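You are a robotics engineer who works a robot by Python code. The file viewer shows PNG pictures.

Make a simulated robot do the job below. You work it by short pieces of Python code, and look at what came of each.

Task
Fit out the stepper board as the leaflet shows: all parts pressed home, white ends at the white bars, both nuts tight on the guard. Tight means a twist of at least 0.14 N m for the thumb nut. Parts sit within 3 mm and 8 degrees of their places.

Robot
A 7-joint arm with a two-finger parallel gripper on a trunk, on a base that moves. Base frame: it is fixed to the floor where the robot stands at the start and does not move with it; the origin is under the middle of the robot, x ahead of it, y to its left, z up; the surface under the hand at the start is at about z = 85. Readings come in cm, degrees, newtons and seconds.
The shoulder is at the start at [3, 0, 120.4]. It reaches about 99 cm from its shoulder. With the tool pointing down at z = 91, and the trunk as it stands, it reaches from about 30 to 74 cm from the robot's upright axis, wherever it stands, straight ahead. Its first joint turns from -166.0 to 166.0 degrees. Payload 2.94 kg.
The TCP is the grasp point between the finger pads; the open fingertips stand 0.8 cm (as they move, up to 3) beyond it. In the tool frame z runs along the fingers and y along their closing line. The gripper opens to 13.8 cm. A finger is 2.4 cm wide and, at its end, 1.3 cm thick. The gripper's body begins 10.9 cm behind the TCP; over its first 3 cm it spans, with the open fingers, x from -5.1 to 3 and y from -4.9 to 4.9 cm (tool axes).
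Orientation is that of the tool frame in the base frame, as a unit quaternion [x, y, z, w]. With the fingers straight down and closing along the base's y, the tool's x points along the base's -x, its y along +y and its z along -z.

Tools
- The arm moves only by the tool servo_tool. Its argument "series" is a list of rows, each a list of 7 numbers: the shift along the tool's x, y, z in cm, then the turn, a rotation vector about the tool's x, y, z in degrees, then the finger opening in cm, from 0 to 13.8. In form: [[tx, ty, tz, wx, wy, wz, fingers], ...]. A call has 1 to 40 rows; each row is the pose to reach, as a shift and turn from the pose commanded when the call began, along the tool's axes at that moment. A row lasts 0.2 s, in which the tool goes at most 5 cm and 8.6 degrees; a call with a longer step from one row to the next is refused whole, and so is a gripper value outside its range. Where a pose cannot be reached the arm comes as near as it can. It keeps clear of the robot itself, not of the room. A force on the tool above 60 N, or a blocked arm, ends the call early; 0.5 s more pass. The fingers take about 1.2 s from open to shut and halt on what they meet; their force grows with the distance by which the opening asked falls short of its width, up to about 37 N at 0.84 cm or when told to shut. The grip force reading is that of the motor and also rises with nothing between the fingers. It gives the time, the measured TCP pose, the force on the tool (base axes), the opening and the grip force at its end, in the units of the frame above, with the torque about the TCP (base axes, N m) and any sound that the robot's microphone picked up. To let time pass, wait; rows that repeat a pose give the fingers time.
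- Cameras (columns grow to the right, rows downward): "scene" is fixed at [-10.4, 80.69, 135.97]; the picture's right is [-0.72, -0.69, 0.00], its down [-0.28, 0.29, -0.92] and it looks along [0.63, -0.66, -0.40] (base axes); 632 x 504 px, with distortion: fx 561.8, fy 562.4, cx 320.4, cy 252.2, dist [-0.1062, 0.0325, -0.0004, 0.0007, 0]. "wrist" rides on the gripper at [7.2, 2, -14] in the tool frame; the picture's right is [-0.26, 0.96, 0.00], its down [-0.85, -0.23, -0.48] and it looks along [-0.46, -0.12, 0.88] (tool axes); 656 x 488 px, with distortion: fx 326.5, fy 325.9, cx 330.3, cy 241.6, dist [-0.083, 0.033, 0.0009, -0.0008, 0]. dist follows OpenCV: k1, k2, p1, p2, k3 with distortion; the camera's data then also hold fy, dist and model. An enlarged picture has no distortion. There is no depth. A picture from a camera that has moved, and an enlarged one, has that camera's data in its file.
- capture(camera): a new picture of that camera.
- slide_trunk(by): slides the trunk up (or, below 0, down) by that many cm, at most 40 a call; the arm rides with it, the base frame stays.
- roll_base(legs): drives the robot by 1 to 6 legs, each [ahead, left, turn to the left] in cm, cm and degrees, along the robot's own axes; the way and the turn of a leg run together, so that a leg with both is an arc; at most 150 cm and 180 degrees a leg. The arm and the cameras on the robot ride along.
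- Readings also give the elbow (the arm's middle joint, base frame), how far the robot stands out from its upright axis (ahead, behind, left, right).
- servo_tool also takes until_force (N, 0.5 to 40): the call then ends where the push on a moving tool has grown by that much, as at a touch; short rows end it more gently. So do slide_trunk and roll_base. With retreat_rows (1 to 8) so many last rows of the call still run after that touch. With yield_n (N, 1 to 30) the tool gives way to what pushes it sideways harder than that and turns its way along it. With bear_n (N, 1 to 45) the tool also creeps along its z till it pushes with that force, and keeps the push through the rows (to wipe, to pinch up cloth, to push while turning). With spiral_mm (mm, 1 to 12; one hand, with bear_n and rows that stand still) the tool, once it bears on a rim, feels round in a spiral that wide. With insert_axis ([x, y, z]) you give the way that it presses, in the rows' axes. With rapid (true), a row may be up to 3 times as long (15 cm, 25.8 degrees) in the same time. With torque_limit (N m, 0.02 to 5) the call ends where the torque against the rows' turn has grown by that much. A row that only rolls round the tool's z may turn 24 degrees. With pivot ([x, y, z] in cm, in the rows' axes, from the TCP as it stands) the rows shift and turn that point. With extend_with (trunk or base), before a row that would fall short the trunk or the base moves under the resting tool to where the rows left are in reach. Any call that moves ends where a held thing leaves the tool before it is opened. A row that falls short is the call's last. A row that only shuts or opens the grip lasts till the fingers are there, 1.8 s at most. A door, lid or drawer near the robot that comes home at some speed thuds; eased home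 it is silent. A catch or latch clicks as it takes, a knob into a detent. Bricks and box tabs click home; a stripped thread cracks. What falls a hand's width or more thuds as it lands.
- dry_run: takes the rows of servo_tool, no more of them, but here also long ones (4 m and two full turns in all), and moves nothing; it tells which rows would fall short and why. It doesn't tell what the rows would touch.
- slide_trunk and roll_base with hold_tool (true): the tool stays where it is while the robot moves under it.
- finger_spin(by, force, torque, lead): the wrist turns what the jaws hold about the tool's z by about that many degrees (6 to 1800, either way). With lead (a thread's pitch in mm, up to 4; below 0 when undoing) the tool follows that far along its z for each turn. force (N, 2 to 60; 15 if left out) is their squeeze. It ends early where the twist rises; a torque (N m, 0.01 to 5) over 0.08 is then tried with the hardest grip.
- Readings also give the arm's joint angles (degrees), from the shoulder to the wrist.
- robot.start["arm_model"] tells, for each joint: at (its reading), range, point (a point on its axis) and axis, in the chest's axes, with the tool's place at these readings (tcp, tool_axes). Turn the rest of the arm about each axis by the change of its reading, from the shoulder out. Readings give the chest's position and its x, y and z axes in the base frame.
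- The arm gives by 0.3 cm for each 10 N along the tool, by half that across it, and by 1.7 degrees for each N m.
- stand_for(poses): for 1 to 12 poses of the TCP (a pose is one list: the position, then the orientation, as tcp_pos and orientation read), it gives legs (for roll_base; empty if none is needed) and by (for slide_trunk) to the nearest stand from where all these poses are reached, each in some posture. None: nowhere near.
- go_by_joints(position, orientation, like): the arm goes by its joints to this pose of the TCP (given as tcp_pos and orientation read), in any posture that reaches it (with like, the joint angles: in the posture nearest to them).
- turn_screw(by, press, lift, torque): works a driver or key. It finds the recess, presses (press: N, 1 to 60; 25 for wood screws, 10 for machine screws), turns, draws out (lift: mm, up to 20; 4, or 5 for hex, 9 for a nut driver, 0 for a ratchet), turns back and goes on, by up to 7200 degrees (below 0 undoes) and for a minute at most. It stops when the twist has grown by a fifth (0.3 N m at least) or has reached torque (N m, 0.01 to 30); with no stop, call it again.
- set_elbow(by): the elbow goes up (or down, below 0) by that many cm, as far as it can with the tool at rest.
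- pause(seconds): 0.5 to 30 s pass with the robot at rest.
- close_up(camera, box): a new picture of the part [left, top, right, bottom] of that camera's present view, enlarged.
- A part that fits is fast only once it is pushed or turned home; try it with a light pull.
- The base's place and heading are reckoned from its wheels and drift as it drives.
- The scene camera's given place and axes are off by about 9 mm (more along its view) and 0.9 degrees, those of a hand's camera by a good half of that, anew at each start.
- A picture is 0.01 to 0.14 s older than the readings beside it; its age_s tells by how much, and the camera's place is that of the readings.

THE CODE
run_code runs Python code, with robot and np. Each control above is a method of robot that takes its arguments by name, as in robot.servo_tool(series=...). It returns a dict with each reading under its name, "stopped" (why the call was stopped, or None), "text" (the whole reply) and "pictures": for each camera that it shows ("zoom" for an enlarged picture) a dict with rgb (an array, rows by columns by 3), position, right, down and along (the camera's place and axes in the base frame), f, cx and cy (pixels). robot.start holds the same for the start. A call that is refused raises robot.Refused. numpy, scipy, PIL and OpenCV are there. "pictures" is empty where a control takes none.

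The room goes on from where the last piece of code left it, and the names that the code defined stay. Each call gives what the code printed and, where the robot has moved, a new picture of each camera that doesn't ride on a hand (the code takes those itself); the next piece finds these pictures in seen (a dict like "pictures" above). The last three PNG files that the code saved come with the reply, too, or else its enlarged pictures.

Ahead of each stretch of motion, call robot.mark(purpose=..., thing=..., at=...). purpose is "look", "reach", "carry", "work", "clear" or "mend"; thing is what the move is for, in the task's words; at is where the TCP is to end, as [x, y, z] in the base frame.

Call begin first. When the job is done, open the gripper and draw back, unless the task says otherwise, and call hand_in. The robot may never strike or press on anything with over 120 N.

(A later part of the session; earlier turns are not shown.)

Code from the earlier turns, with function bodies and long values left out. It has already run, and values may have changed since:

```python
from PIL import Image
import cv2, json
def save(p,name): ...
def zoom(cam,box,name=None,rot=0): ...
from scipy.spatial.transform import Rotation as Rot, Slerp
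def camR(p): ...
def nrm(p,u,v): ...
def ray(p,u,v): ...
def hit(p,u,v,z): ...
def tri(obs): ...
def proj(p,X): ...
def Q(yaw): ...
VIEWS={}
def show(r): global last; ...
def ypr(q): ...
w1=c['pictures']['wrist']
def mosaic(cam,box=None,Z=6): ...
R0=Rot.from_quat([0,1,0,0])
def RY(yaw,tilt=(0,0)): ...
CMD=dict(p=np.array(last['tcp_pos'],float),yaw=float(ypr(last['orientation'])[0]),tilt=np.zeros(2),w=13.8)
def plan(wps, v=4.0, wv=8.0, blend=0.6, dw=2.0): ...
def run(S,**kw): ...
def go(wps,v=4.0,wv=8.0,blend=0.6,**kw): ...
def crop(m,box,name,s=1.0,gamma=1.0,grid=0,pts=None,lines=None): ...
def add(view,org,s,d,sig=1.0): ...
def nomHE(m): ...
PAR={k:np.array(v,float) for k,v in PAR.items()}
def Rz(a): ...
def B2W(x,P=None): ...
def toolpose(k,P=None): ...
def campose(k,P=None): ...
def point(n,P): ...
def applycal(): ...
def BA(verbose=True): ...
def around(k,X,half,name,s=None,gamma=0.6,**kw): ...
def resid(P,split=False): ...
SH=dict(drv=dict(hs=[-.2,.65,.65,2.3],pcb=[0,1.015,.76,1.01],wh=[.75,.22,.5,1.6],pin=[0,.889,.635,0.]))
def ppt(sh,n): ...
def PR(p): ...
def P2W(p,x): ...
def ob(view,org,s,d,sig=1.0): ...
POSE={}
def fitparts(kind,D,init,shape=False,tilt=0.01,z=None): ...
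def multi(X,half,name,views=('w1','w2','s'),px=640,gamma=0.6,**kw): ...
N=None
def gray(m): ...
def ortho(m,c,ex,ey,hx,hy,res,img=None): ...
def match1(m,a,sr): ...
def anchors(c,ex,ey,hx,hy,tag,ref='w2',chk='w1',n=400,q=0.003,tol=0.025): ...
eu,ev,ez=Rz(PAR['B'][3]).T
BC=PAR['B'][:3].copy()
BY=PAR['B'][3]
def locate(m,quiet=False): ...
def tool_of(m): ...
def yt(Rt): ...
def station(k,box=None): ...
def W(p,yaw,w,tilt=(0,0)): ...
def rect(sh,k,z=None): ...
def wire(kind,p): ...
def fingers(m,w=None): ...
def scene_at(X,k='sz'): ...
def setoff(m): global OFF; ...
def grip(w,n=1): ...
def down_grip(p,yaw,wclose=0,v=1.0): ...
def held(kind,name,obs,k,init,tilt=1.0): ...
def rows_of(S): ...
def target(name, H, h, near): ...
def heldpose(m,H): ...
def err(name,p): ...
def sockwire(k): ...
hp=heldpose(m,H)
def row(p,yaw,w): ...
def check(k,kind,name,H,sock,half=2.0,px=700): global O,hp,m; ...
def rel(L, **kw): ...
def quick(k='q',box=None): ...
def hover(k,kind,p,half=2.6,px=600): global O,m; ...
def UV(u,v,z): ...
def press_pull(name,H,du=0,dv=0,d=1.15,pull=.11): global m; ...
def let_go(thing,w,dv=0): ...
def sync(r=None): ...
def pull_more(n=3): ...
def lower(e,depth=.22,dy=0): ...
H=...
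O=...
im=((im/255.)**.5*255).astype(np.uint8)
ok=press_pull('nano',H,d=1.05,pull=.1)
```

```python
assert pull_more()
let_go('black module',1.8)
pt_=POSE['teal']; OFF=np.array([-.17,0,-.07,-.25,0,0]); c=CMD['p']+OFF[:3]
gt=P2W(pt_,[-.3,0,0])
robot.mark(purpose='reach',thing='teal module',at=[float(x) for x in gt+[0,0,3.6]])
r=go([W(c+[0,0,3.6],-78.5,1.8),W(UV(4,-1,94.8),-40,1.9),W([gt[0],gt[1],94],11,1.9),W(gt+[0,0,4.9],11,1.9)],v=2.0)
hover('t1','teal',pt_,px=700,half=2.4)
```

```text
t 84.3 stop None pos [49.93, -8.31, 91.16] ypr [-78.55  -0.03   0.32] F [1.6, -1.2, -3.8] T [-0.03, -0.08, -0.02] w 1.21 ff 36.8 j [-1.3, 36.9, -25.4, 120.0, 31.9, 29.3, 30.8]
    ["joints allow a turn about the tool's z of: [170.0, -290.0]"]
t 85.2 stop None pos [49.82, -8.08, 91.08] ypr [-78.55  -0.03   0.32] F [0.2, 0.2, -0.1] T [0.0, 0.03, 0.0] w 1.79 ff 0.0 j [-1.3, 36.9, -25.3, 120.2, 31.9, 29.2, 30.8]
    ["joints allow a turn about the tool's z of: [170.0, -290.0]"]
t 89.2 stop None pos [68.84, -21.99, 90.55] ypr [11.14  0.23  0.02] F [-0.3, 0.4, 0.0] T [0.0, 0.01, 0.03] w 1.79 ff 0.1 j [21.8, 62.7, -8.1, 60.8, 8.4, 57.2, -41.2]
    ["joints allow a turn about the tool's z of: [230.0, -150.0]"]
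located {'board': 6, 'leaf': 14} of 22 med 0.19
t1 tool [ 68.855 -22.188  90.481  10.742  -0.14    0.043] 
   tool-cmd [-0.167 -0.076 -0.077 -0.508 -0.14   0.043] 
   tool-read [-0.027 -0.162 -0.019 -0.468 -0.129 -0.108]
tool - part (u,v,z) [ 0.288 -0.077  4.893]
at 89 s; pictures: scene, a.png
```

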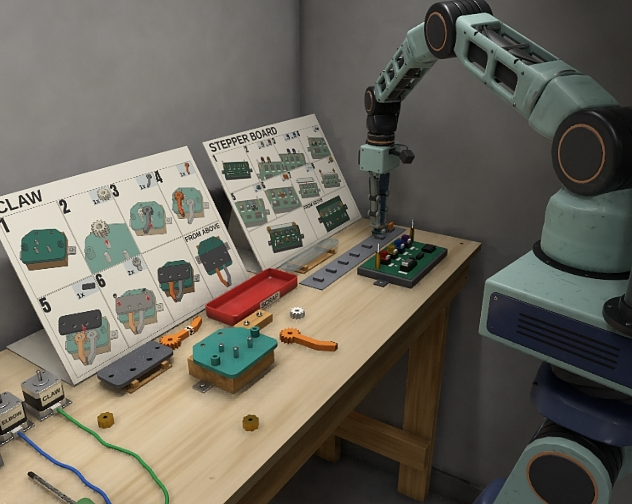

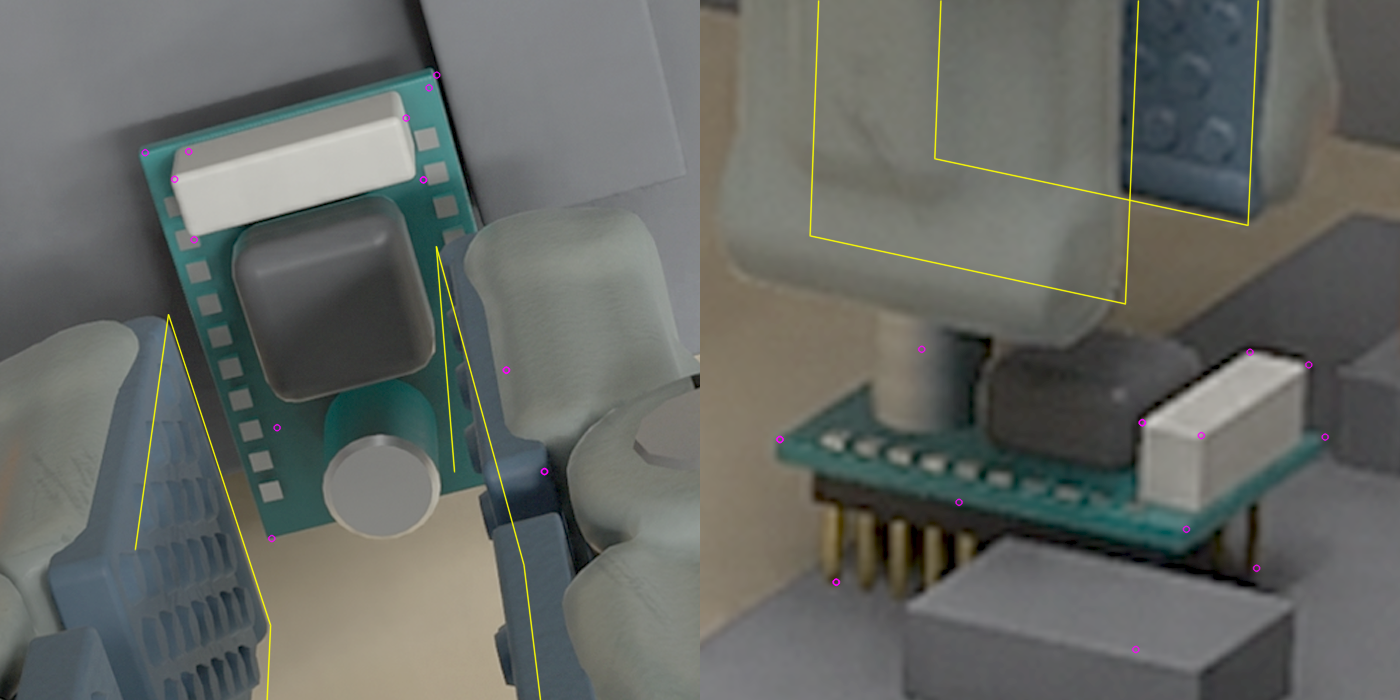

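```python
r=rel([(0,.02,-z,CMD['w'],.2) for z in (.35,.7,.95,1.12,1.24,1.33)],until_force=2.5)
m=station('t2'); d=(m['tool'][:3]-pt_[:3])@Rz(BY); print(d)
if 3.5<d[2]<3.66 and not r['stopped']: r=grip(0)
hover('t3','teal',pt_,px=700,half=2.4)
```

```text
t 90.9 stop None pos [68.84, -22.13, 89.28] ypr [11.36  0.13 -0.1 ] F [0.3, 0.4, 0.1] T [0.05, 0.0, 0.01] w 1.79 ff 0.0 j [21.9, 64.0, -7.9, 60.6, 8.4, 56.0, -41.3]
    ["joints allow a turn about the tool's z of: [230.0, -150.0]"]
located {'board': 6, 'mat': 2, 'leaf': 9} of 17 med 0.35
t2 tool [ 68.816 -22.195  89.078  11.267  -0.027   0.16 ] 
   tool-cmd [-0.203 -0.103 -0.15  -0.183 -0.027  0.16 ] 
   tool-read [ 0.028 -0.087 -0.122 -0.105  0.093  0.028]
[ 0.247 -0.077  3.49 ]
located {'board': 6, 'mat': 2, 'leaf': 9} of 17 med 0.45
t3 tool [ 68.815 -22.195  89.077  11.266  -0.027   0.156] 
   tool-cmd [-0.204 -0.103 -0.151 -0.184 -0.027  0.156] 
   tool-read [ 0.028 -0.087 -0.123 -0.107  0.092  0.024]
tool - part (u,v,z) [ 0.247 -0.076  3.489]
at 91 s; pictures: scene, a.png
```

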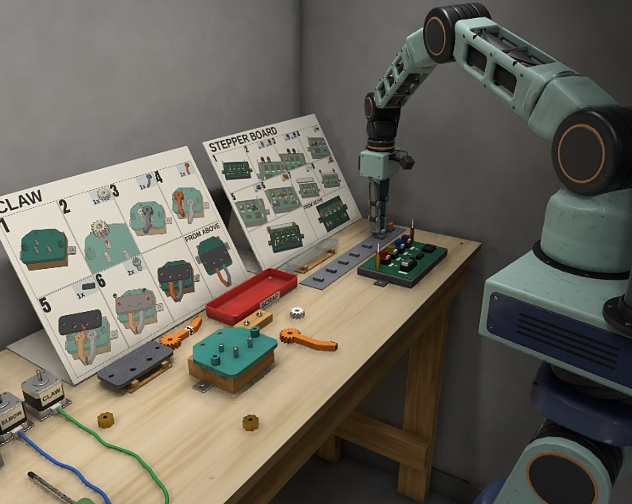

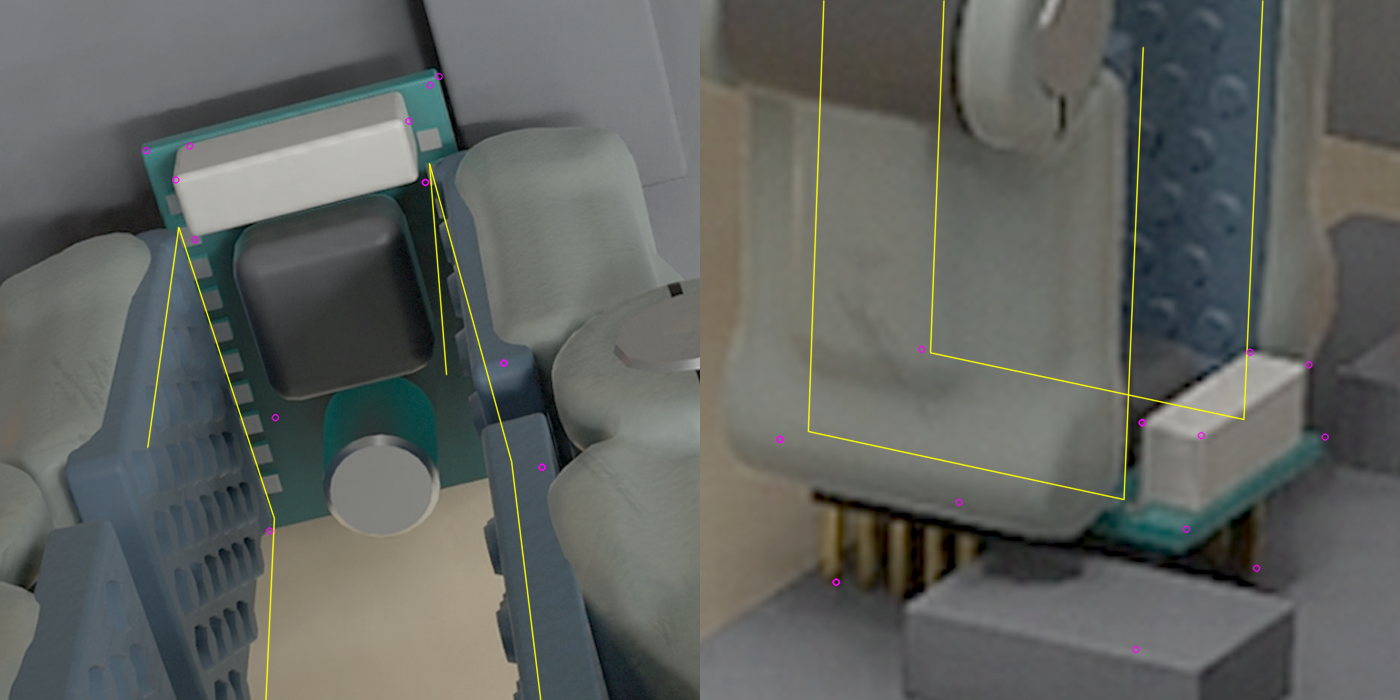

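```python
r=grip(0)
hover('t4','teal',pt_,px=700,half=2.4)
```

```text
t 91.6 stop None pos [68.84, -22.12, 89.28] ypr [11.36  0.13 -0.1 ] F [-0.4, 0.5, -0.2] T [0.01, -0.01, 0.04] w 1.19 ff 36.3 j [21.9, 64.0, -7.9, 60.6, 8.4, 56.0, -41.3]
    ['mean force: [-0.1, -0.22, -0.18]', "joints allow a turn about the tool's z of: [230.0, -150.0]"]
located {'board': 6, 'mat': 2, 'leaf': 9} of 18 med 0.41
t4 tool [ 68.84  -22.183  89.078  11.263  -0.049   0.161] 
   tool-cmd [-0.179 -0.091 -0.15  -0.187 -0.049  0.161] 
   tool-read [ 0.047 -0.08  -0.123 -0.11   0.071  0.032]
tool - part (u,v,z) [ 0.273 -0.07   3.49 ]
at 92 s; pictures: scene, a.png
```

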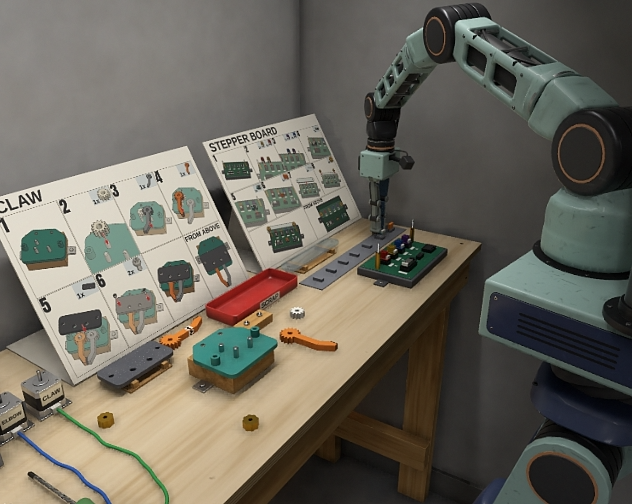

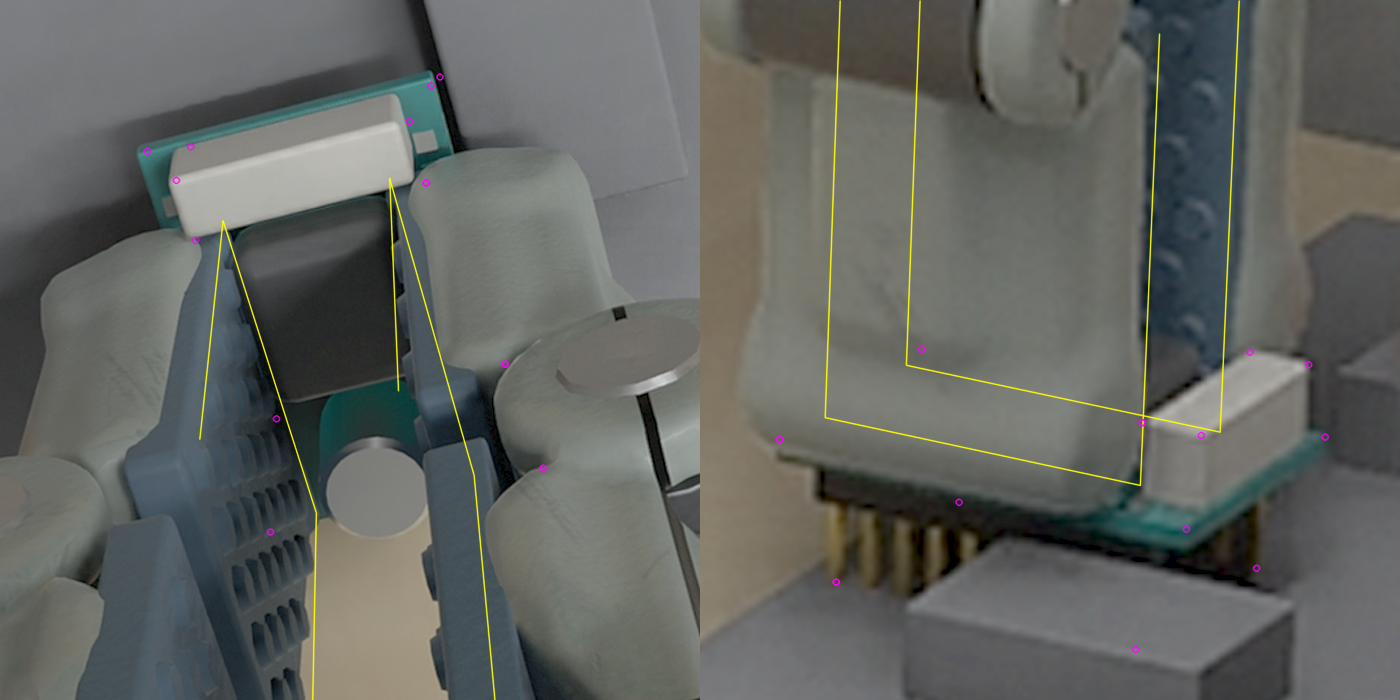

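```python
H=held('teal','teal',ob(*O['t4'],dict(pcb=[N,N,(136,154),(433,77)],wh=[(415,181),(187,241),(167,181),(403,123)],cap=(376,492)),1.5)+ob(*O['sz'],dict(pin=[(837,578),N,(1254,567)],pcb=[N,N,(1323,435),(1187,528)])),'t4',pt_,tilt=.5)
p,yaw=target('teal',H,.5,101); print(p,yaw)
robot.mark(purpose='carry',thing='teal module',at=[float(x) for x in p-[0,0,.5]])
OFF=np.array([-.2,-.05,-.05,-.25,0,0]); c=CMD['p']+OFF[:3]
S=plan([W(c+[0,0,3.5],11.3,0),W(UV(9,-10.5,97.8),40,0),W([p[0],p[1],97.8],yaw-4,0),W(p+[0,0,3],yaw,0),W(p,yaw,0)],v=1.8,wv=8)
print(robot.dry_run(series=rows_of(S))['text']); r=run(S)
e=check('t5','teal','teal',H,'sT',half=2.4,px=800)
```

```text
rms 0.7 max 1.41
teal_h [ 68.578 -22.227  85.585 191.009  -0.028  -0.375] +- [0.015 0.015 0.023 0.29  0.421 0.399]
in tool [0.255 0.009 3.494] [179.746   0.53    0.081]
[ 51.892 -19.063  92.11 ] 101.68842511578703
every row is in reach
t 95.6 stop None pos [51.88, -18.79, 92.04] ypr [101.61  -0.16  -0.02] F [-0.3, 0.0, -0.7] T [0.01, 0.03, 0.0] w 1.19 ff 36.6 j [40.5, 39.9, 11.6, 106.2, -12.6, 35.4, -122.6]
    ["joints allow a turn about the tool's z of: [350.0, -90.0]"]
located {'board': 27, 'mat': 1, 'leaf': 21} of 52 med 0.34
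t5 tool [ 51.768 -18.827  91.973 101.582   0.271  -0.014] 
   tool-cmd [-0.324  0.186 -0.187 -0.357  0.271 -0.014] 
   tool-read [-0.142 -0.131 -0.064 -0.071  0.066  0.022]
teal vs socket (u,v,above top) [-0.071  0.272  0.362] yaw -0.11 tilt [0.807 0.011]
at 96 s; pictures: scene, a.png
```

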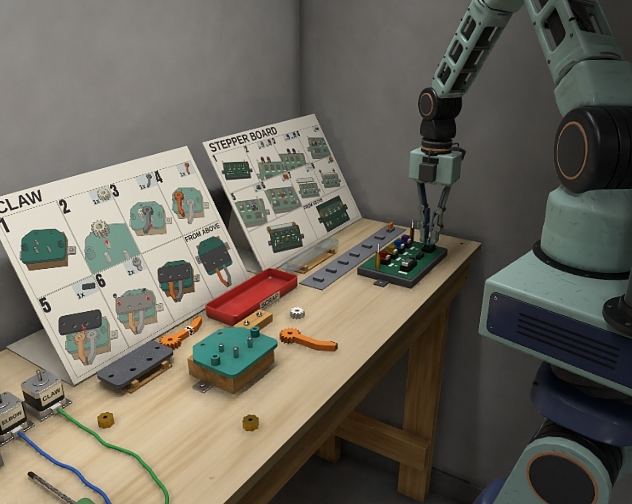

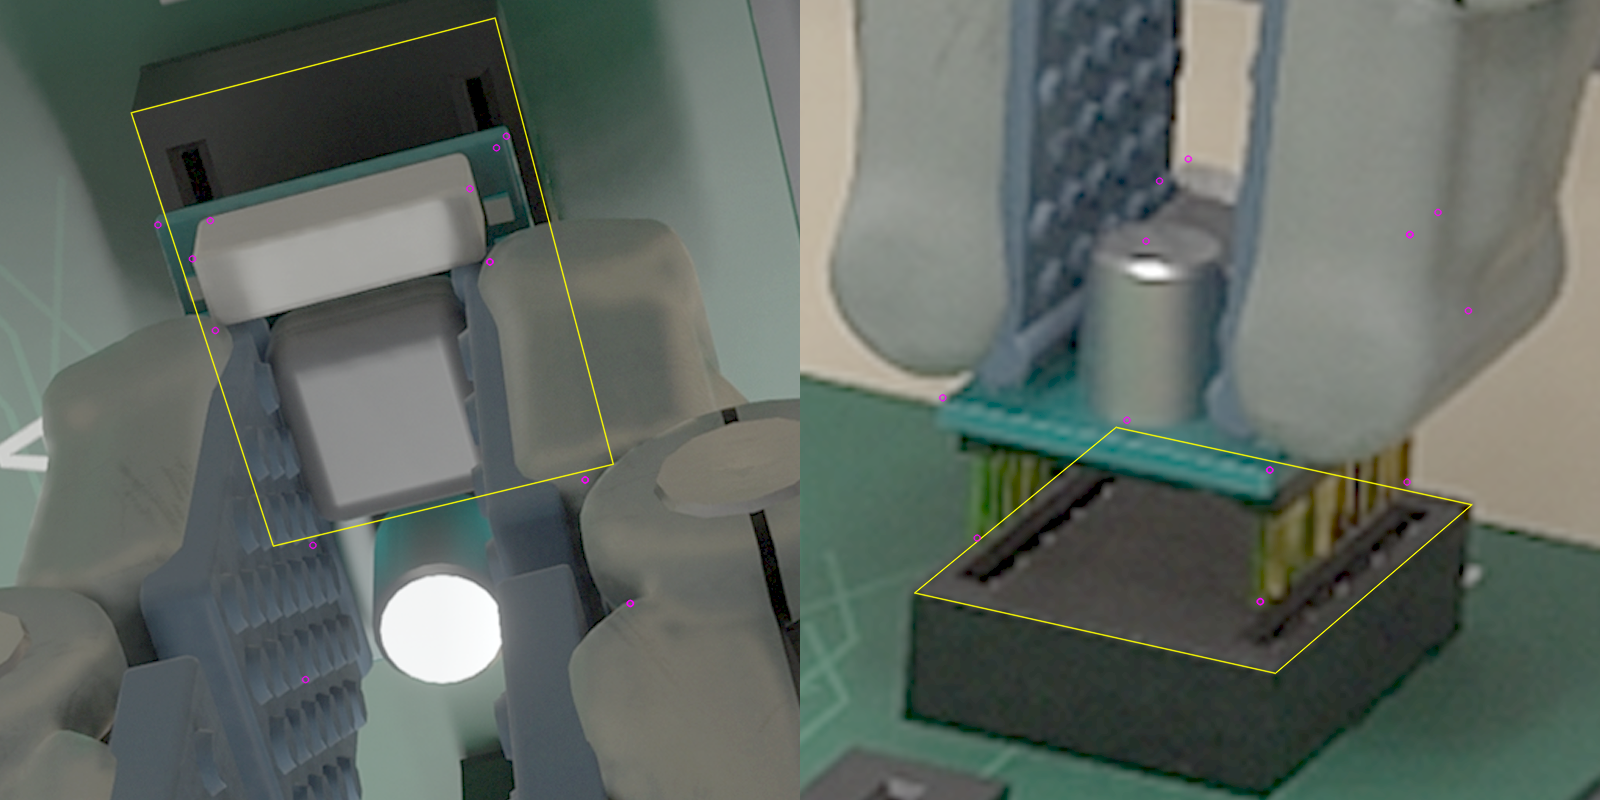

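```python
H=held('teal','teal',ob(*O['t5'],dict(pcb=[N,N,(156,223),(510,134)],wh=[(489,259),(217,328),(193,258),(474,187)],cap=(441,627)),1.5)+ob(*O['sz'],dict(pin=[(1260,602),(977,541),N,(1407,480)],pcb=[(1273,473),(940,404)])),'t5',hp,tilt=.7)
e=err('teal',POSE['teal_h'])
robot.mark(purpose='work',thing='teal module',at=[float(x) for x in p-[0,0,1.1]])
ec=e+[.01,-.03,0]
r=rel([(-ec[0],-ec[1],h-e[2]) for h in (e[2]-.05,.2,.1,0,-.1,-.2)],until_force=10)
e=check('t6','teal','teal',H,'sT',half=2.4,px=450)
```

```text
rms 0.53 max 1.07
teal_h [ 51.811 -19.085  88.469 -78.901   0.184  -0.188] +- [0.013 0.017 0.015 0.247 0.464 0.436]
in tool [0.278 0.013 3.503] [179.517  -0.119   0.154]
teal vs socket (u,v,above top) [-0.075  0.249  0.353] yaw -0.34 tilt [ 0.184 -0.188]
t 97.3 stop None pos [51.84, -19.16, 91.7] ypr [101.61  -0.16  -0.02] F [0.3, 0.5, 1.4] T [-0.02, -0.01, 0.0] w 1.19 ff 36.5 j [40.7, 40.5, 11.6, 105.5, -12.7, 35.3, -122.8]
    ["joints allow a turn about the tool's z of: [350.0, -90.0]"]
located {'board': 26, 'mat': 1, 'leaf': 20} of 51 med 0.27
t6 tool [ 51.895 -19.172  91.707 101.566   0.256  -0.037] 
   tool-cmd [-0.304  0.043  0.1   -0.373  0.256 -0.037] 
   tool-read [-0.051 -0.068 -0.003 -0.093  0.063 -0.053]
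teal vs socket (u,v,above top) [-0.018 -0.116  0.087] yaw -0.35 tilt [ 0.169 -0.211]
at 97 s; pictures: scene, a.png
```

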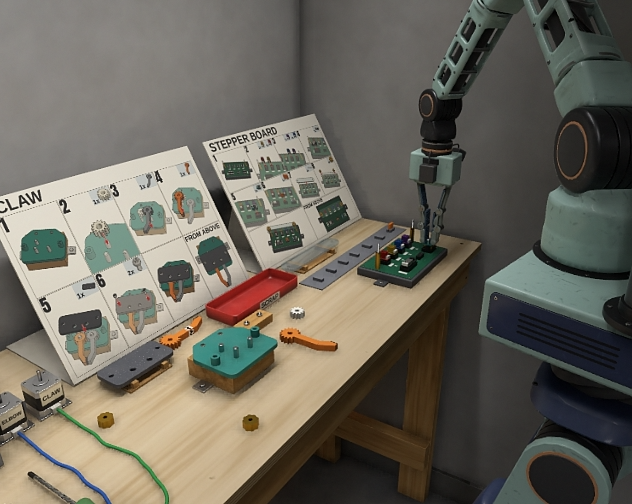

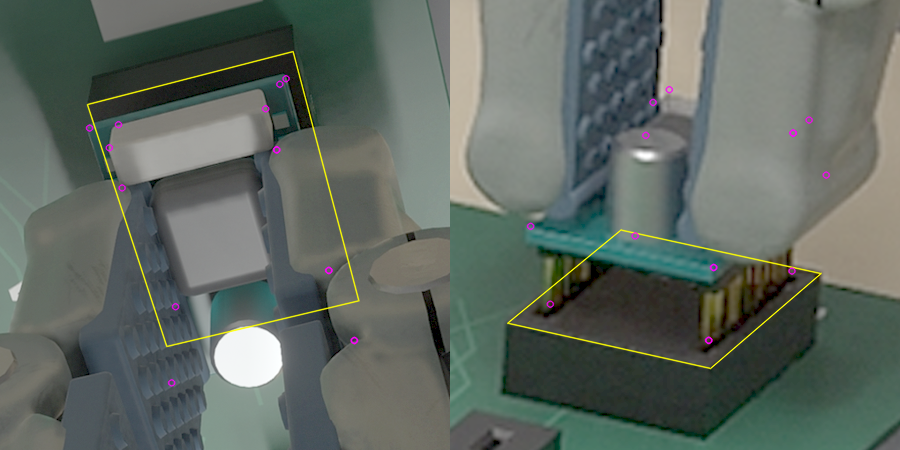

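```python
r=rel([(.01,.06,0,0,.1),(.015,.11,-.05,0,.2),(.015,.12,-.15,0,.2),(.015,.11,-.27,0,.2)])
e=check('t7','teal','teal',H,'sT',half=2.4,px=400)
```

```text
t 98.2 stop None pos [51.99, -19.09, 91.6] ypr [102.09  -0.16  -0.02] F [0.3, 1.2, 6.4] T [0.0, 0.03, -0.03] w 1.19 ff 36.8 j [40.6, 40.7, 11.6, 105.6, -13.0, 35.1, -123.1]
    ["joints allow a turn about the tool's z of: [350.0, -90.0]"]
located {'board': 23, 'mat': 1, 'leaf': 20} of 47 med 0.27
t7 tool [ 51.887 -19.148  91.569 102.059   0.181  -0.075] 
   tool-cmd [-0.306 -0.043  0.232 -0.079  0.181 -0.075] 
   tool-read [-0.143 -0.103 -0.001 -0.132  0.021 -0.064]
teal vs socket (u,v,above top) [-0.018 -0.095 -0.05 ] yaw 0.14 tilt [ 0.095 -0.249]
at 98 s; pictures: scene, a.png
```

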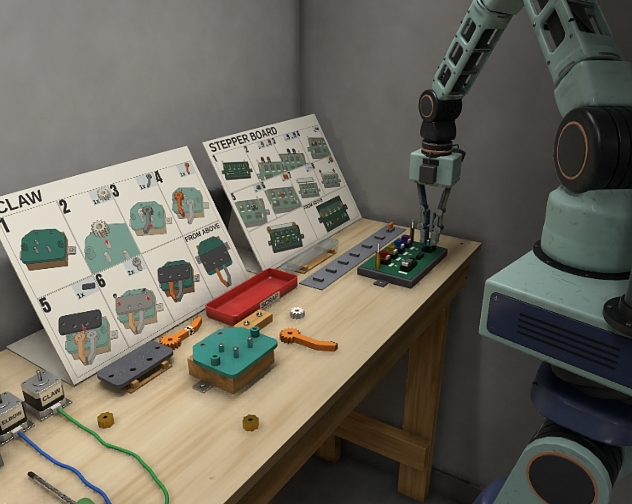

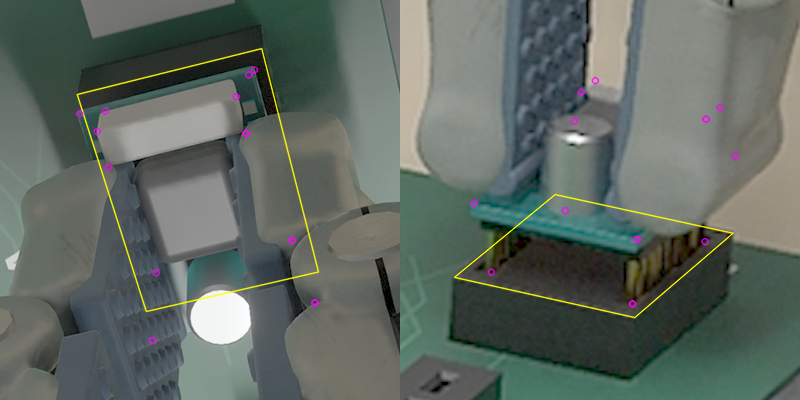

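```python
r=rel([(0,.05,.08),(.01,.09,.05),(.01,.09,-.07),(.01,.09,-.2),(.01,.09,-.2),(.01,.09,-.2)])
e=check('t8','teal','teal',H,'sT',half=2.4,px=400)
```

```text
t 99.5 stop None pos [52.02, -18.94, 91.43] ypr [102.02   0.07   0.09] F [-1.5, -0.3, 6.6] T [-0.03, 0.05, 0.01] w 1.19 ff 36.9 j [40.2, 40.8, 11.4, 105.7, -13.2, 34.8, -122.6]
    ['mean force: [-0.82, -1.5, 6.57]', "joints allow a turn about the tool's z of: [350.0, -90.0]"]
located {'board': 24, 'mat': 1, 'leaf': 19} of 48 med 0.26
t8 tool [ 51.879 -19.075  91.408 101.967  -0.029  -0.034] 
   tool-cmd [-0.306 -0.061  0.27  -0.171 -0.029 -0.034] 
   tool-read [-0.154 -0.157 -0.022 -0.126  0.051 -0.132]
teal vs socket (u,v,above top) [-0.017 -0.034 -0.211] yaw 0.05 tilt [-0.115 -0.208]
at 100 s; pictures: scene, a.png
```

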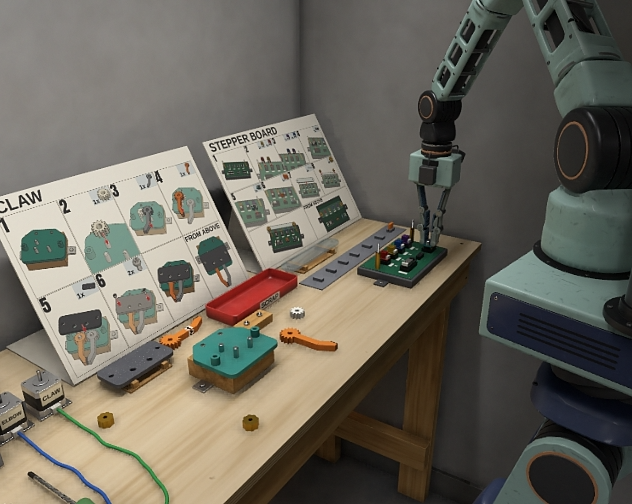

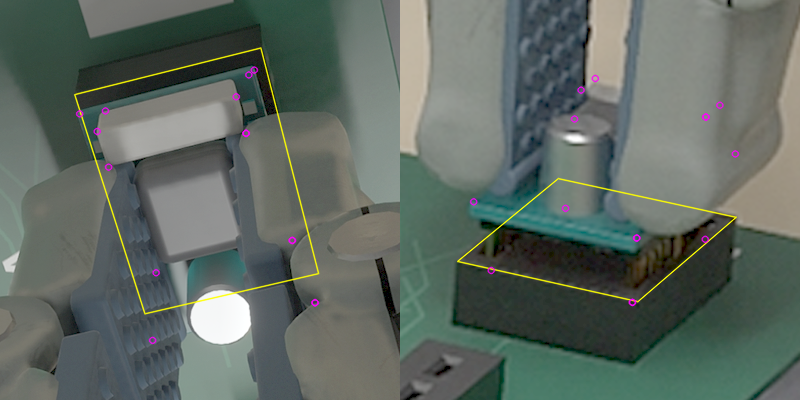

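```python
ok=press_pull('teal',H,du=-.02,dv=-.02,d=1.0,pull=.15); print(ok)
e=check('t9','teal','teal',H,'sT',half=2.4,px=400)
im=ortho(VIEWS['w2'],B2W([*PAR['sF'][:2],.84]),ev,eu,260,120,.005,VIEWS['w2']['rgb']); im=((im/255.)**.5*255).astype(np.uint8); Image.fromarray(im).save('b.png')
```

```text
t 100.9 stop None pos [52.1, -18.89, 91.11] ypr [101.86   0.18  -0.14] F [-1.7, 0.9, 21.5] T [-0.03, 0.1, -0.03] w 1.19 ff 36.7 j [39.1, 41.2, 9.9, 105.6, -11.8, 34.1, -123.6]
    ["joints allow a turn about the tool's z of: [350.0, -90.0]", 'heard: snap']
located {'board': 21, 'mat': 1, 'leaf': 19} of 47 med 0.3
q tool [ 51.872 -19.063  91.057 101.91   -0.146  -0.191] 
   tool-cmd [-0.297 -0.025  0.919 -0.228 -0.146 -0.191] 
   tool-read [-0.134 -0.156  0.033  0.019  0.018 -0.052]
teal vs socket (u,v,above top) [-0.013 -0.03  -0.562] yaw -0.01 tilt [-0.232 -0.365]
t 102.0 stop None pos [52.11, -18.9, 91.12] ypr [102.09  -0.09   0.07] F [0.6, -0.4, -3.3] T [-0.05, -0.02, 0.02] w 1.19 ff 36.7 j [39.3, 40.9, 10.1, 105.9, -11.8, 34.2, -123.7]
    ["joints allow a turn about the tool's z of: [350.0, -90.0]"]
True
located {'board': 22, 'mat': 1, 'leaf': 19} of 47 med 0.31
t9 tool [ 51.879 -19.073  91.066 101.952   0.009  -0.052] 
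   tool-cmd [-0.29  -0.035 -0.141 -0.186  0.009 -0.052] 
   tool-read [-0.189 -0.143 -0.059 -0.141 -0.025 -0.096]
teal vs socket (u,v,above top) [-0.014 -0.03  -0.553] yaw 0.03 tilt [-0.077 -0.226]
at 102 s; pictures: scene, a.png, b.png
```

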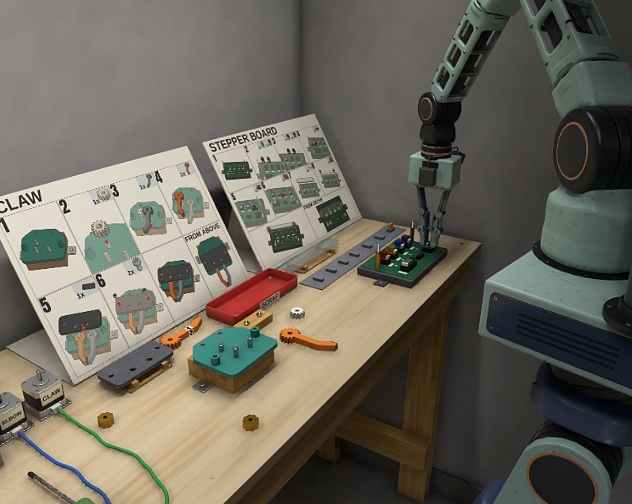

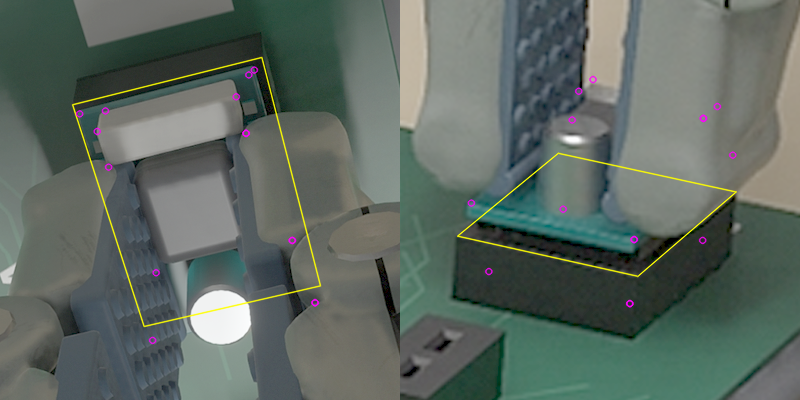

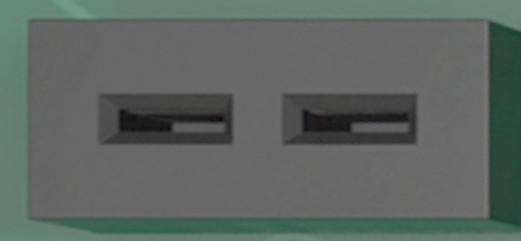

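```python
let_go('teal module',1.7)
pf=POSE['fuse']; OFF=np.array([-.25,0,-.08,-.2,0,0]); c=CMD['p']+OFF[:3]
robot.mark(purpose='reach',thing='orange fuse',at=[float(x) for x in pf[:3]+[0,0,3.5]])
S=plan([W(c+[0,0,5.8],101.8,1.7),W(UV(7,-13.4,96.8),101.4,1.7),W([pf[0],pf[1],94],101.3,1.7),W(pf[:3]+[0,0,3.5],101.3,1.7)],v=2.0)
print(robot.dry_run(series=rows_of(S))['text']); r=run(S)
hover('f1','fuse',pf,px=600,half=2.2)
```

```text
t 102.7 stop None pos [51.93, -18.85, 91.16] ypr [102.09  -0.09   0.07] F [0.4, 0.1, -0.3] T [0.01, -0.02, -0.03] w 1.69 ff 0.0 j [39.2, 40.8, 10.1, 106.1, -11.8, 34.1, -123.7]
    ["joints allow a turn about the tool's z of: [350.0, -90.0]"]
every row is in reach
t 106.4 stop None pos [68.42, -25.83, 90.21] ypr [100.85   5.93  -0.74] F [-4.3, 15.5, 8.9] T [-3.42, -0.87, -0.48] w 1.69 ff 0.0 j [31.7, 62.6, 8.3, 62.3, -14.7, 52.0, -120.2]
    ["joints allow a turn about the tool's z of: [320.0, -60.0]"]
located {'board': 38} of 49 med 0.62
f1 tool [ 68.481 -26.02   90.04  100.876  -5.726  -1.952] 
   tool-cmd [ 0.151  0.508  0.793 -0.624 -5.726 -1.952] 
   tool-read [ 0.061 -0.216 -0.127 -0.065  0.009 -0.05 ]
tool - part (u,v,z) [0.494 0.419 4.373]
at 107 s; pictures: scene, a.png
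```

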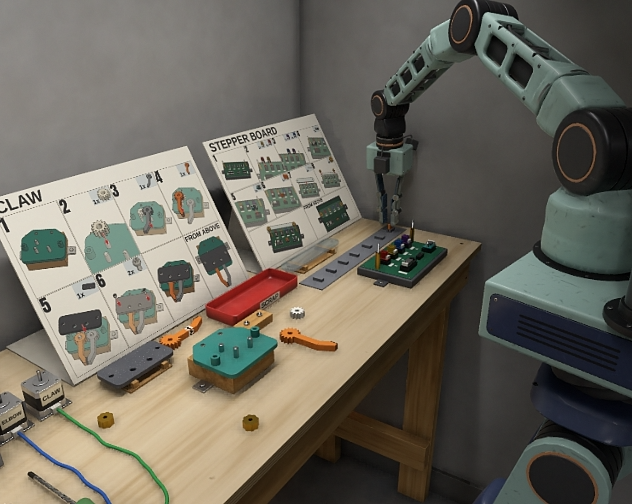

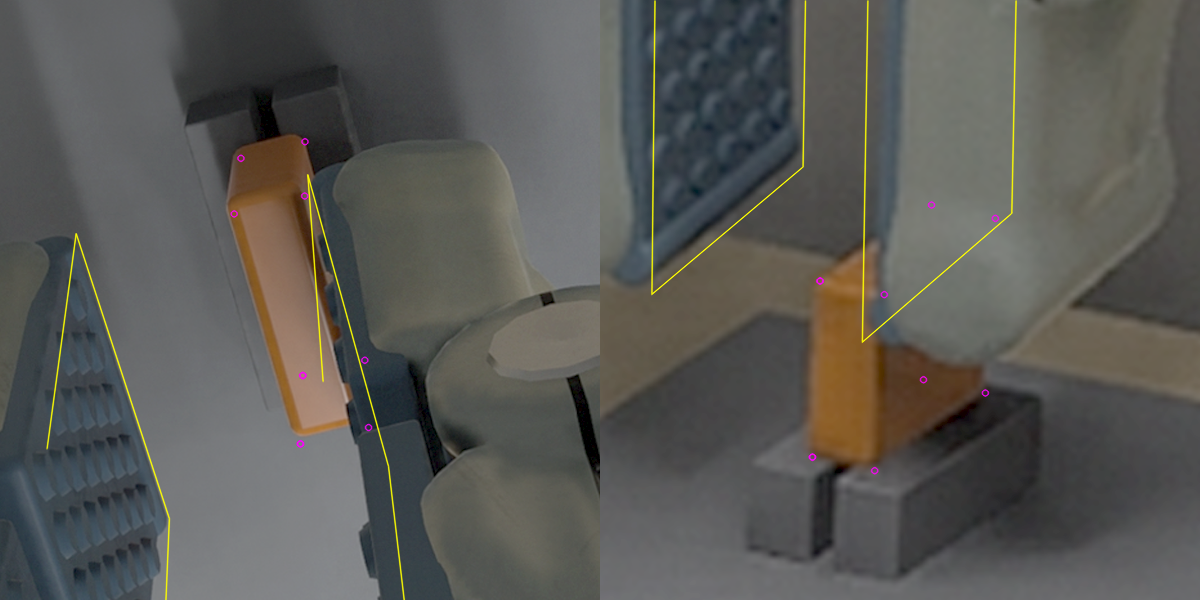

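```python
robot.mark(purpose='mend',thing='orange fuse',at=[float(x) for x in pf[:3]+[0,0,5.2]])
r=rel([(0,1.2,1.1),(0,2.5,2.1),(0,3.3,2.8)])
assert np.linalg.norm(r['wrist_force'])<3
m=station('f2'); z=zoom('scene',[340,90,470,250],'a.png')
```

```text
t 107.5 stop None pos [67.52, -23.15, 92.13] ypr [101.44   0.34  -0.13] F [0.2, -0.1, 0.0] T [-0.04, 0.01, 0.02] w 1.69 ff 0.1 j [33.3, 59.9, 11.4, 64.2, -12.0, 56.8, -122.2]
    ["joints allow a turn about the tool's z of: [330.0, -60.0]"]
located {'board': 44, 'mat': 1, 'leaf': 9} of 65 med 0.43
f2 tool [ 67.466 -23.355  92.064 101.372  -0.285  -0.263] 
   tool-cmd [-0.21  -0.062  0.017 -0.128 -0.285 -0.263] 
   tool-read [-0.054 -0.223 -0.116 -0.147 -0.009 -0.067]
at 108 s; pictures: scene, a.png
```

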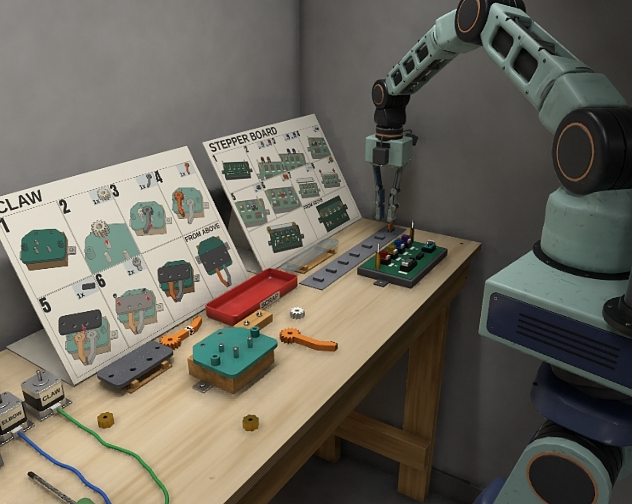

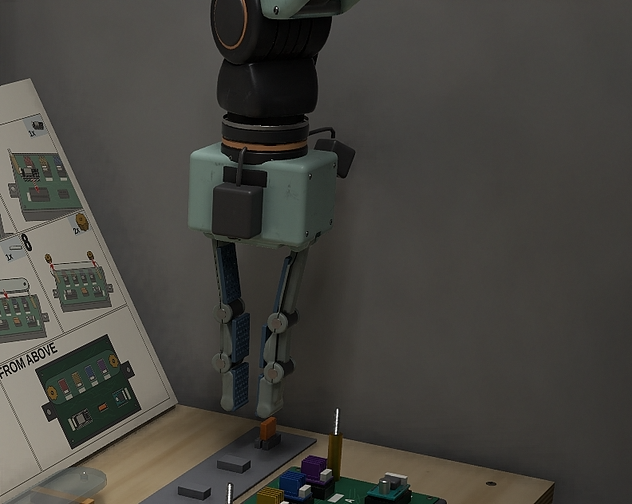

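```python
for q in ((122,0),(167,60),(132,0),(176,55)): print((hit(w1,*q,0)-BC)@Rz(BY))
OFF=np.array([-.2,-.08,-.08,-.25,0,0]); c=CMD['p']+OFF[:3]
robot.mark(purpose='reach',thing='orange fuse',at=[float(x) for x in pf[:3]+[0,0,3.5]])
r=go([W(c+ev*.3,50,2.3),W(c-ev*.8,20,2.7),W(pf[:3]+[0,0,6.1],11.3,2.7),W(pf[:3]+[0,0,5.1],11.3,2.7)],v=1.0)
hover('f3','fuse',pf,px=600,half=2.2)
```

```text
[-50.285 -22.006 -87.276]
[-28.059 -19.952 -87.276]
[-48.67  -18.877 -87.276]
[-27.796 -15.887 -87.276]
t 110.9 stop None pos [68.09, -26.34, 90.93] ypr [11.48  0.    0.  ] F [0.1, -0.4, -1.0] T [-0.02, -0.01, 0.01] w 2.63 ff 0.1 j [26.6, 64.7, -6.5, 55.8, 6.8, 59.9, -44.2]
    ["joints allow a turn about the tool's z of: [240.0, -150.0]"]
located {'board': 7, 'leaf': 8} of 16 med 0.22
f3 tool [ 68.081 -26.475  90.844  11.474   0.099   0.068] 
   tool-cmd [-0.199 -0.027 -0.003 -0.076  0.099  0.068] 
   tool-read [ 0.002 -0.138 -0.125 -0.068  0.087  0.094]
tool - part (u,v,z) [0.011 0.051 5.177]
at 111 s; pictures: scene, a.png
```

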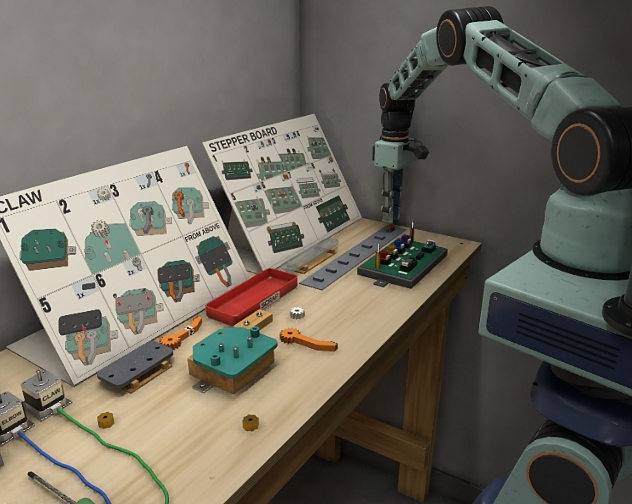

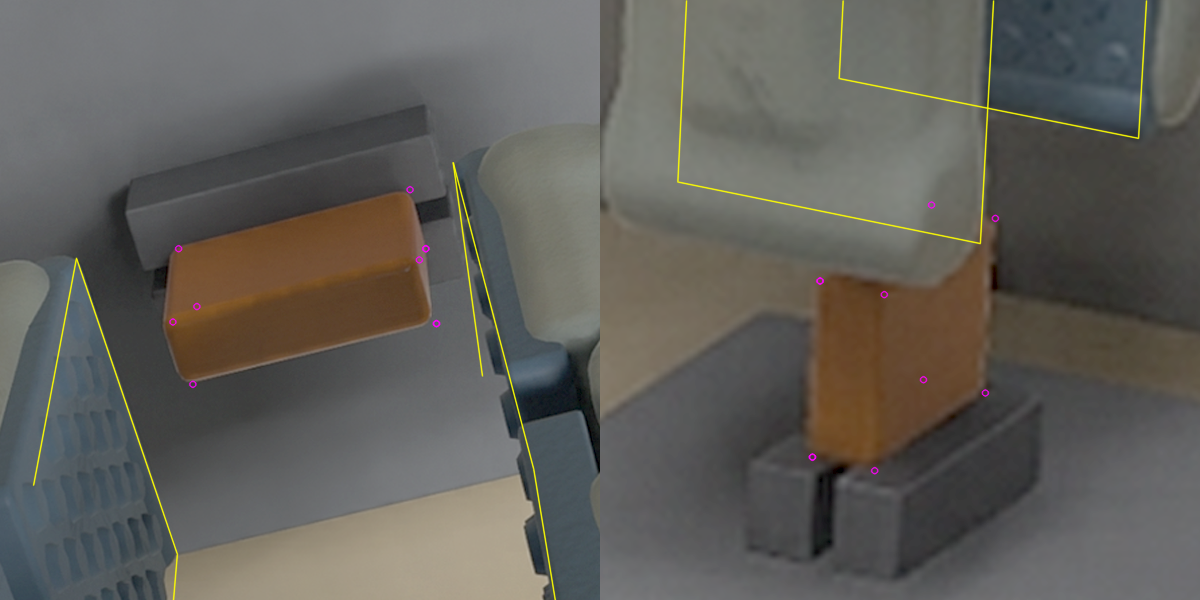

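```python
r=rel([(0,-.07,-z) for z in (.5,1.0,1.4,1.68)]+[(0,-.07,-1.68,0)]); assert 1.6<r['width']<2.0 and np.linalg.norm(r['wrist_force'])<4
H=(np.array([0.0,0.0,3.5]),(R0.inv()*Rot.from_euler('z',180,degrees=True)).as_matrix())
p,yaw=target('fuse',H,.5,11); print(p,yaw)
robot.mark(purpose='carry',thing='orange fuse',at=[float(x) for x in p-[0,0,.5]])
OFF=np.array([-.27,-.02,-.05,-.15,0,0]); c=CMD['p']+OFF[:3]
r=go([W(c+[0,0,3.5],11.4,0),W(UV(8,-12.5,97.5),11.4,0),W([p[0]+1,p[1]-1,97.5],yaw,0),W(p+[0,0,3],yaw,0),W(p,yaw,0)],v=2.0)
SH['fuse']['pin']=np.array([0,.032,.72,0])
e=check('f4','fuse','fuse',H,'sF',half=1.8,px=750)
```

```text
t 112.5 stop None pos [68.09, -26.49, 89.31] ypr [11.48  0.    0.  ] F [0.2, -0.5, 0.4] T [0.02, 0.0, 0.01] w 1.93 ff 36.9 j [26.7, 66.4, -6.4, 55.4, 6.8, 58.6, -44.3]
    ["joints allow a turn about the tool's z of: [240.0, -150.0]"]
[ 50.923 -14.308  92.116] 11.43482180318847
t 116.6 stop None pos [51.0, -14.45, 92.12] ypr [11.48  0.    0.  ] F [0.3, -0.4, -0.8] T [0.0, 0.0, -0.01] w 1.93 ff 37.1 j [21.2, 36.4, -7.2, 112.7, 8.1, 31.4, -45.4]
    ["joints allow a turn about the tool's z of: [260.0, -180.0]"]
located {'board': 36, 'mat': 1, 'leaf': 5} of 45 med 0.61
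f4 tool [ 50.807 -14.539  92.068  11.575  -0.063  -0.025] 
   tool-cmd [-0.386 -0.251 -0.098 -0.01  -0.063 -0.025] 
   tool-read [-0.071 -0.108 -0.034  0.006 -0.082 -0.044]
fuse vs socket (u,v,above top) [-0.158 -0.208  0.452] yaw 0.14 tilt [-0.063 -0.025]
at 117 s; pictures: scene, a.png
```

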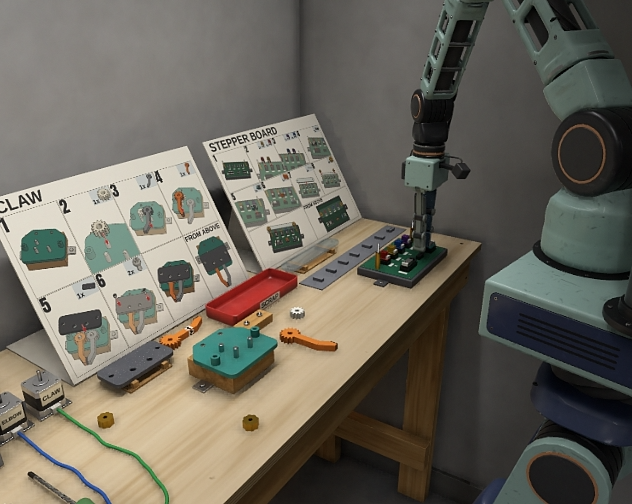

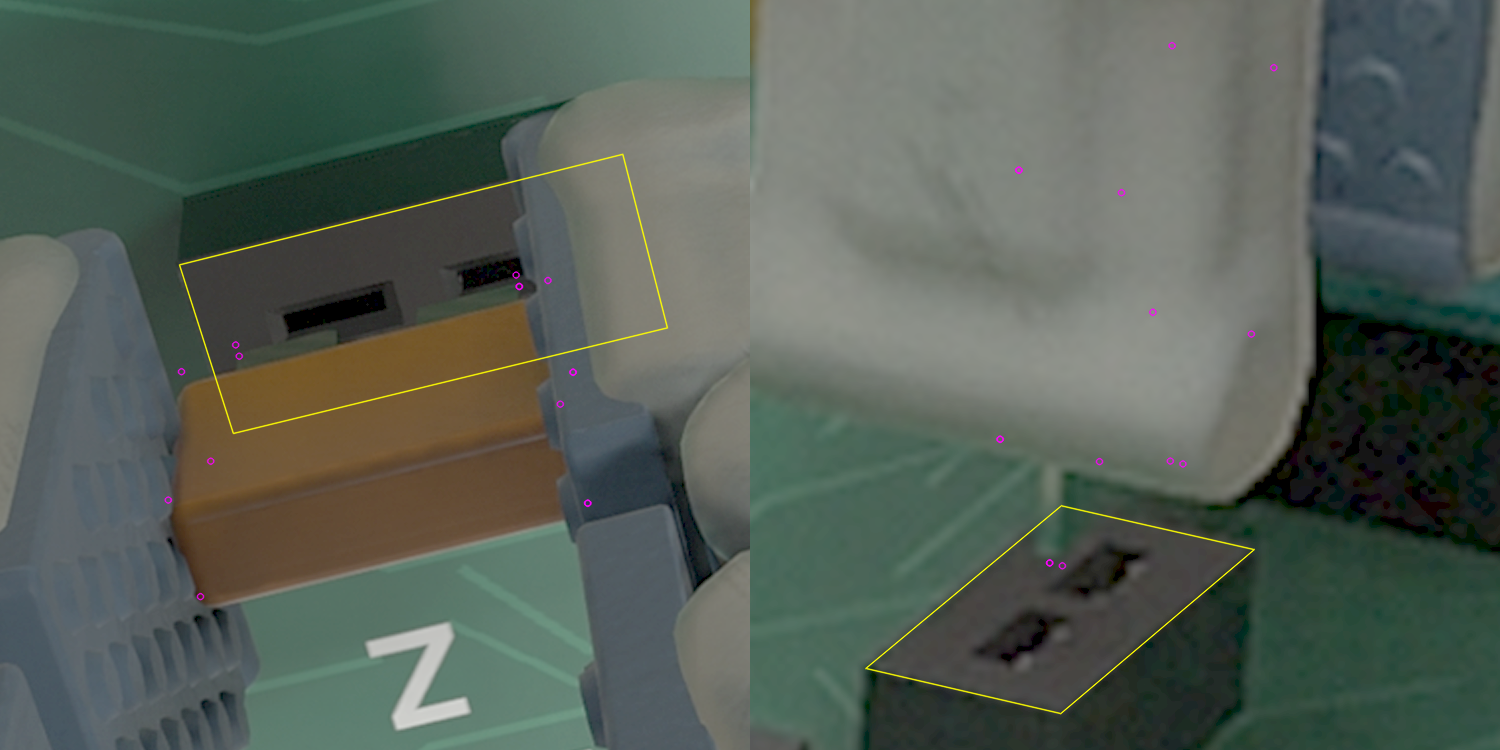

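```python
SH['fuse']['top'][2]=SH['fuse']['bot'][2]=.93
H=held('fuse','fuse',ob(*O['f4'],dict(pin=[N,N,(238,357),(517,286)]),1)+ob(*O['f4'],dict(top=[N,(199,612),(170,519)],bot=[N,N,(178,385)]),3)+ob(*O['sz'],dict(pin=[(1040,553),N,N,(1054,557)])),'f4',hp,tilt=.7)
e=err('fuse',POSE['fuse_h'])
robot.mark(purpose='work',thing='orange fuse',at=[float(x) for x in p-[0,0,1.1]])
ec=e+[.06,.1,0]
r=rel([(-ec[0]*.7,-ec[1]*.7,-.12),(-ec[0],-ec[1],.25-e[2]),(-ec[0],-ec[1],.12-e[2])])
e=check('f5','fuse','fuse',H,'sF',half=1.8,px=450)
```

```text
rms 0.24 max 0.56
fuse_h [  50.86   -14.535   88.601 -168.107   -0.196    0.176] +- [0.015 0.007 0.029 0.58  0.465 0.501]
in tool [-0.052 -0.003  3.467] [-179.682   -0.224    0.089]
fuse vs socket (u,v,above top) [-0.107 -0.21   0.485] yaw 0.46 tilt [-0.196  0.176]
t 117.5 stop None pos [51.05, -14.11, 91.97] ypr [11.48  0.    0.  ] F [0.6, -0.2, -0.5] T [0.0, 0.0, -0.04] w 1.93 ff 36.6 j [20.8, 36.6, -7.1, 112.7, 8.2, 31.1, -45.0]
    ["joints allow a turn about the tool's z of: [260.0, -190.0]"]
located {'board': 33, 'mat': 1, 'leaf': 5} of 40 med 0.63
f5 tool [ 50.918 -14.236  91.781  11.561  -0.079   0.001] 
   tool-cmd [-0.299 -0.065 -0.021 -0.023 -0.079  0.001] 
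   tool-read [-0.111 -0.102 -0.118  0.005  0.006 -0.019]
fuse vs socket (u,v,above top) [0.06  0.065 0.197] yaw 0.44 tilt [-0.212  0.202]
at 117 s; pictures: scene, a.png
```

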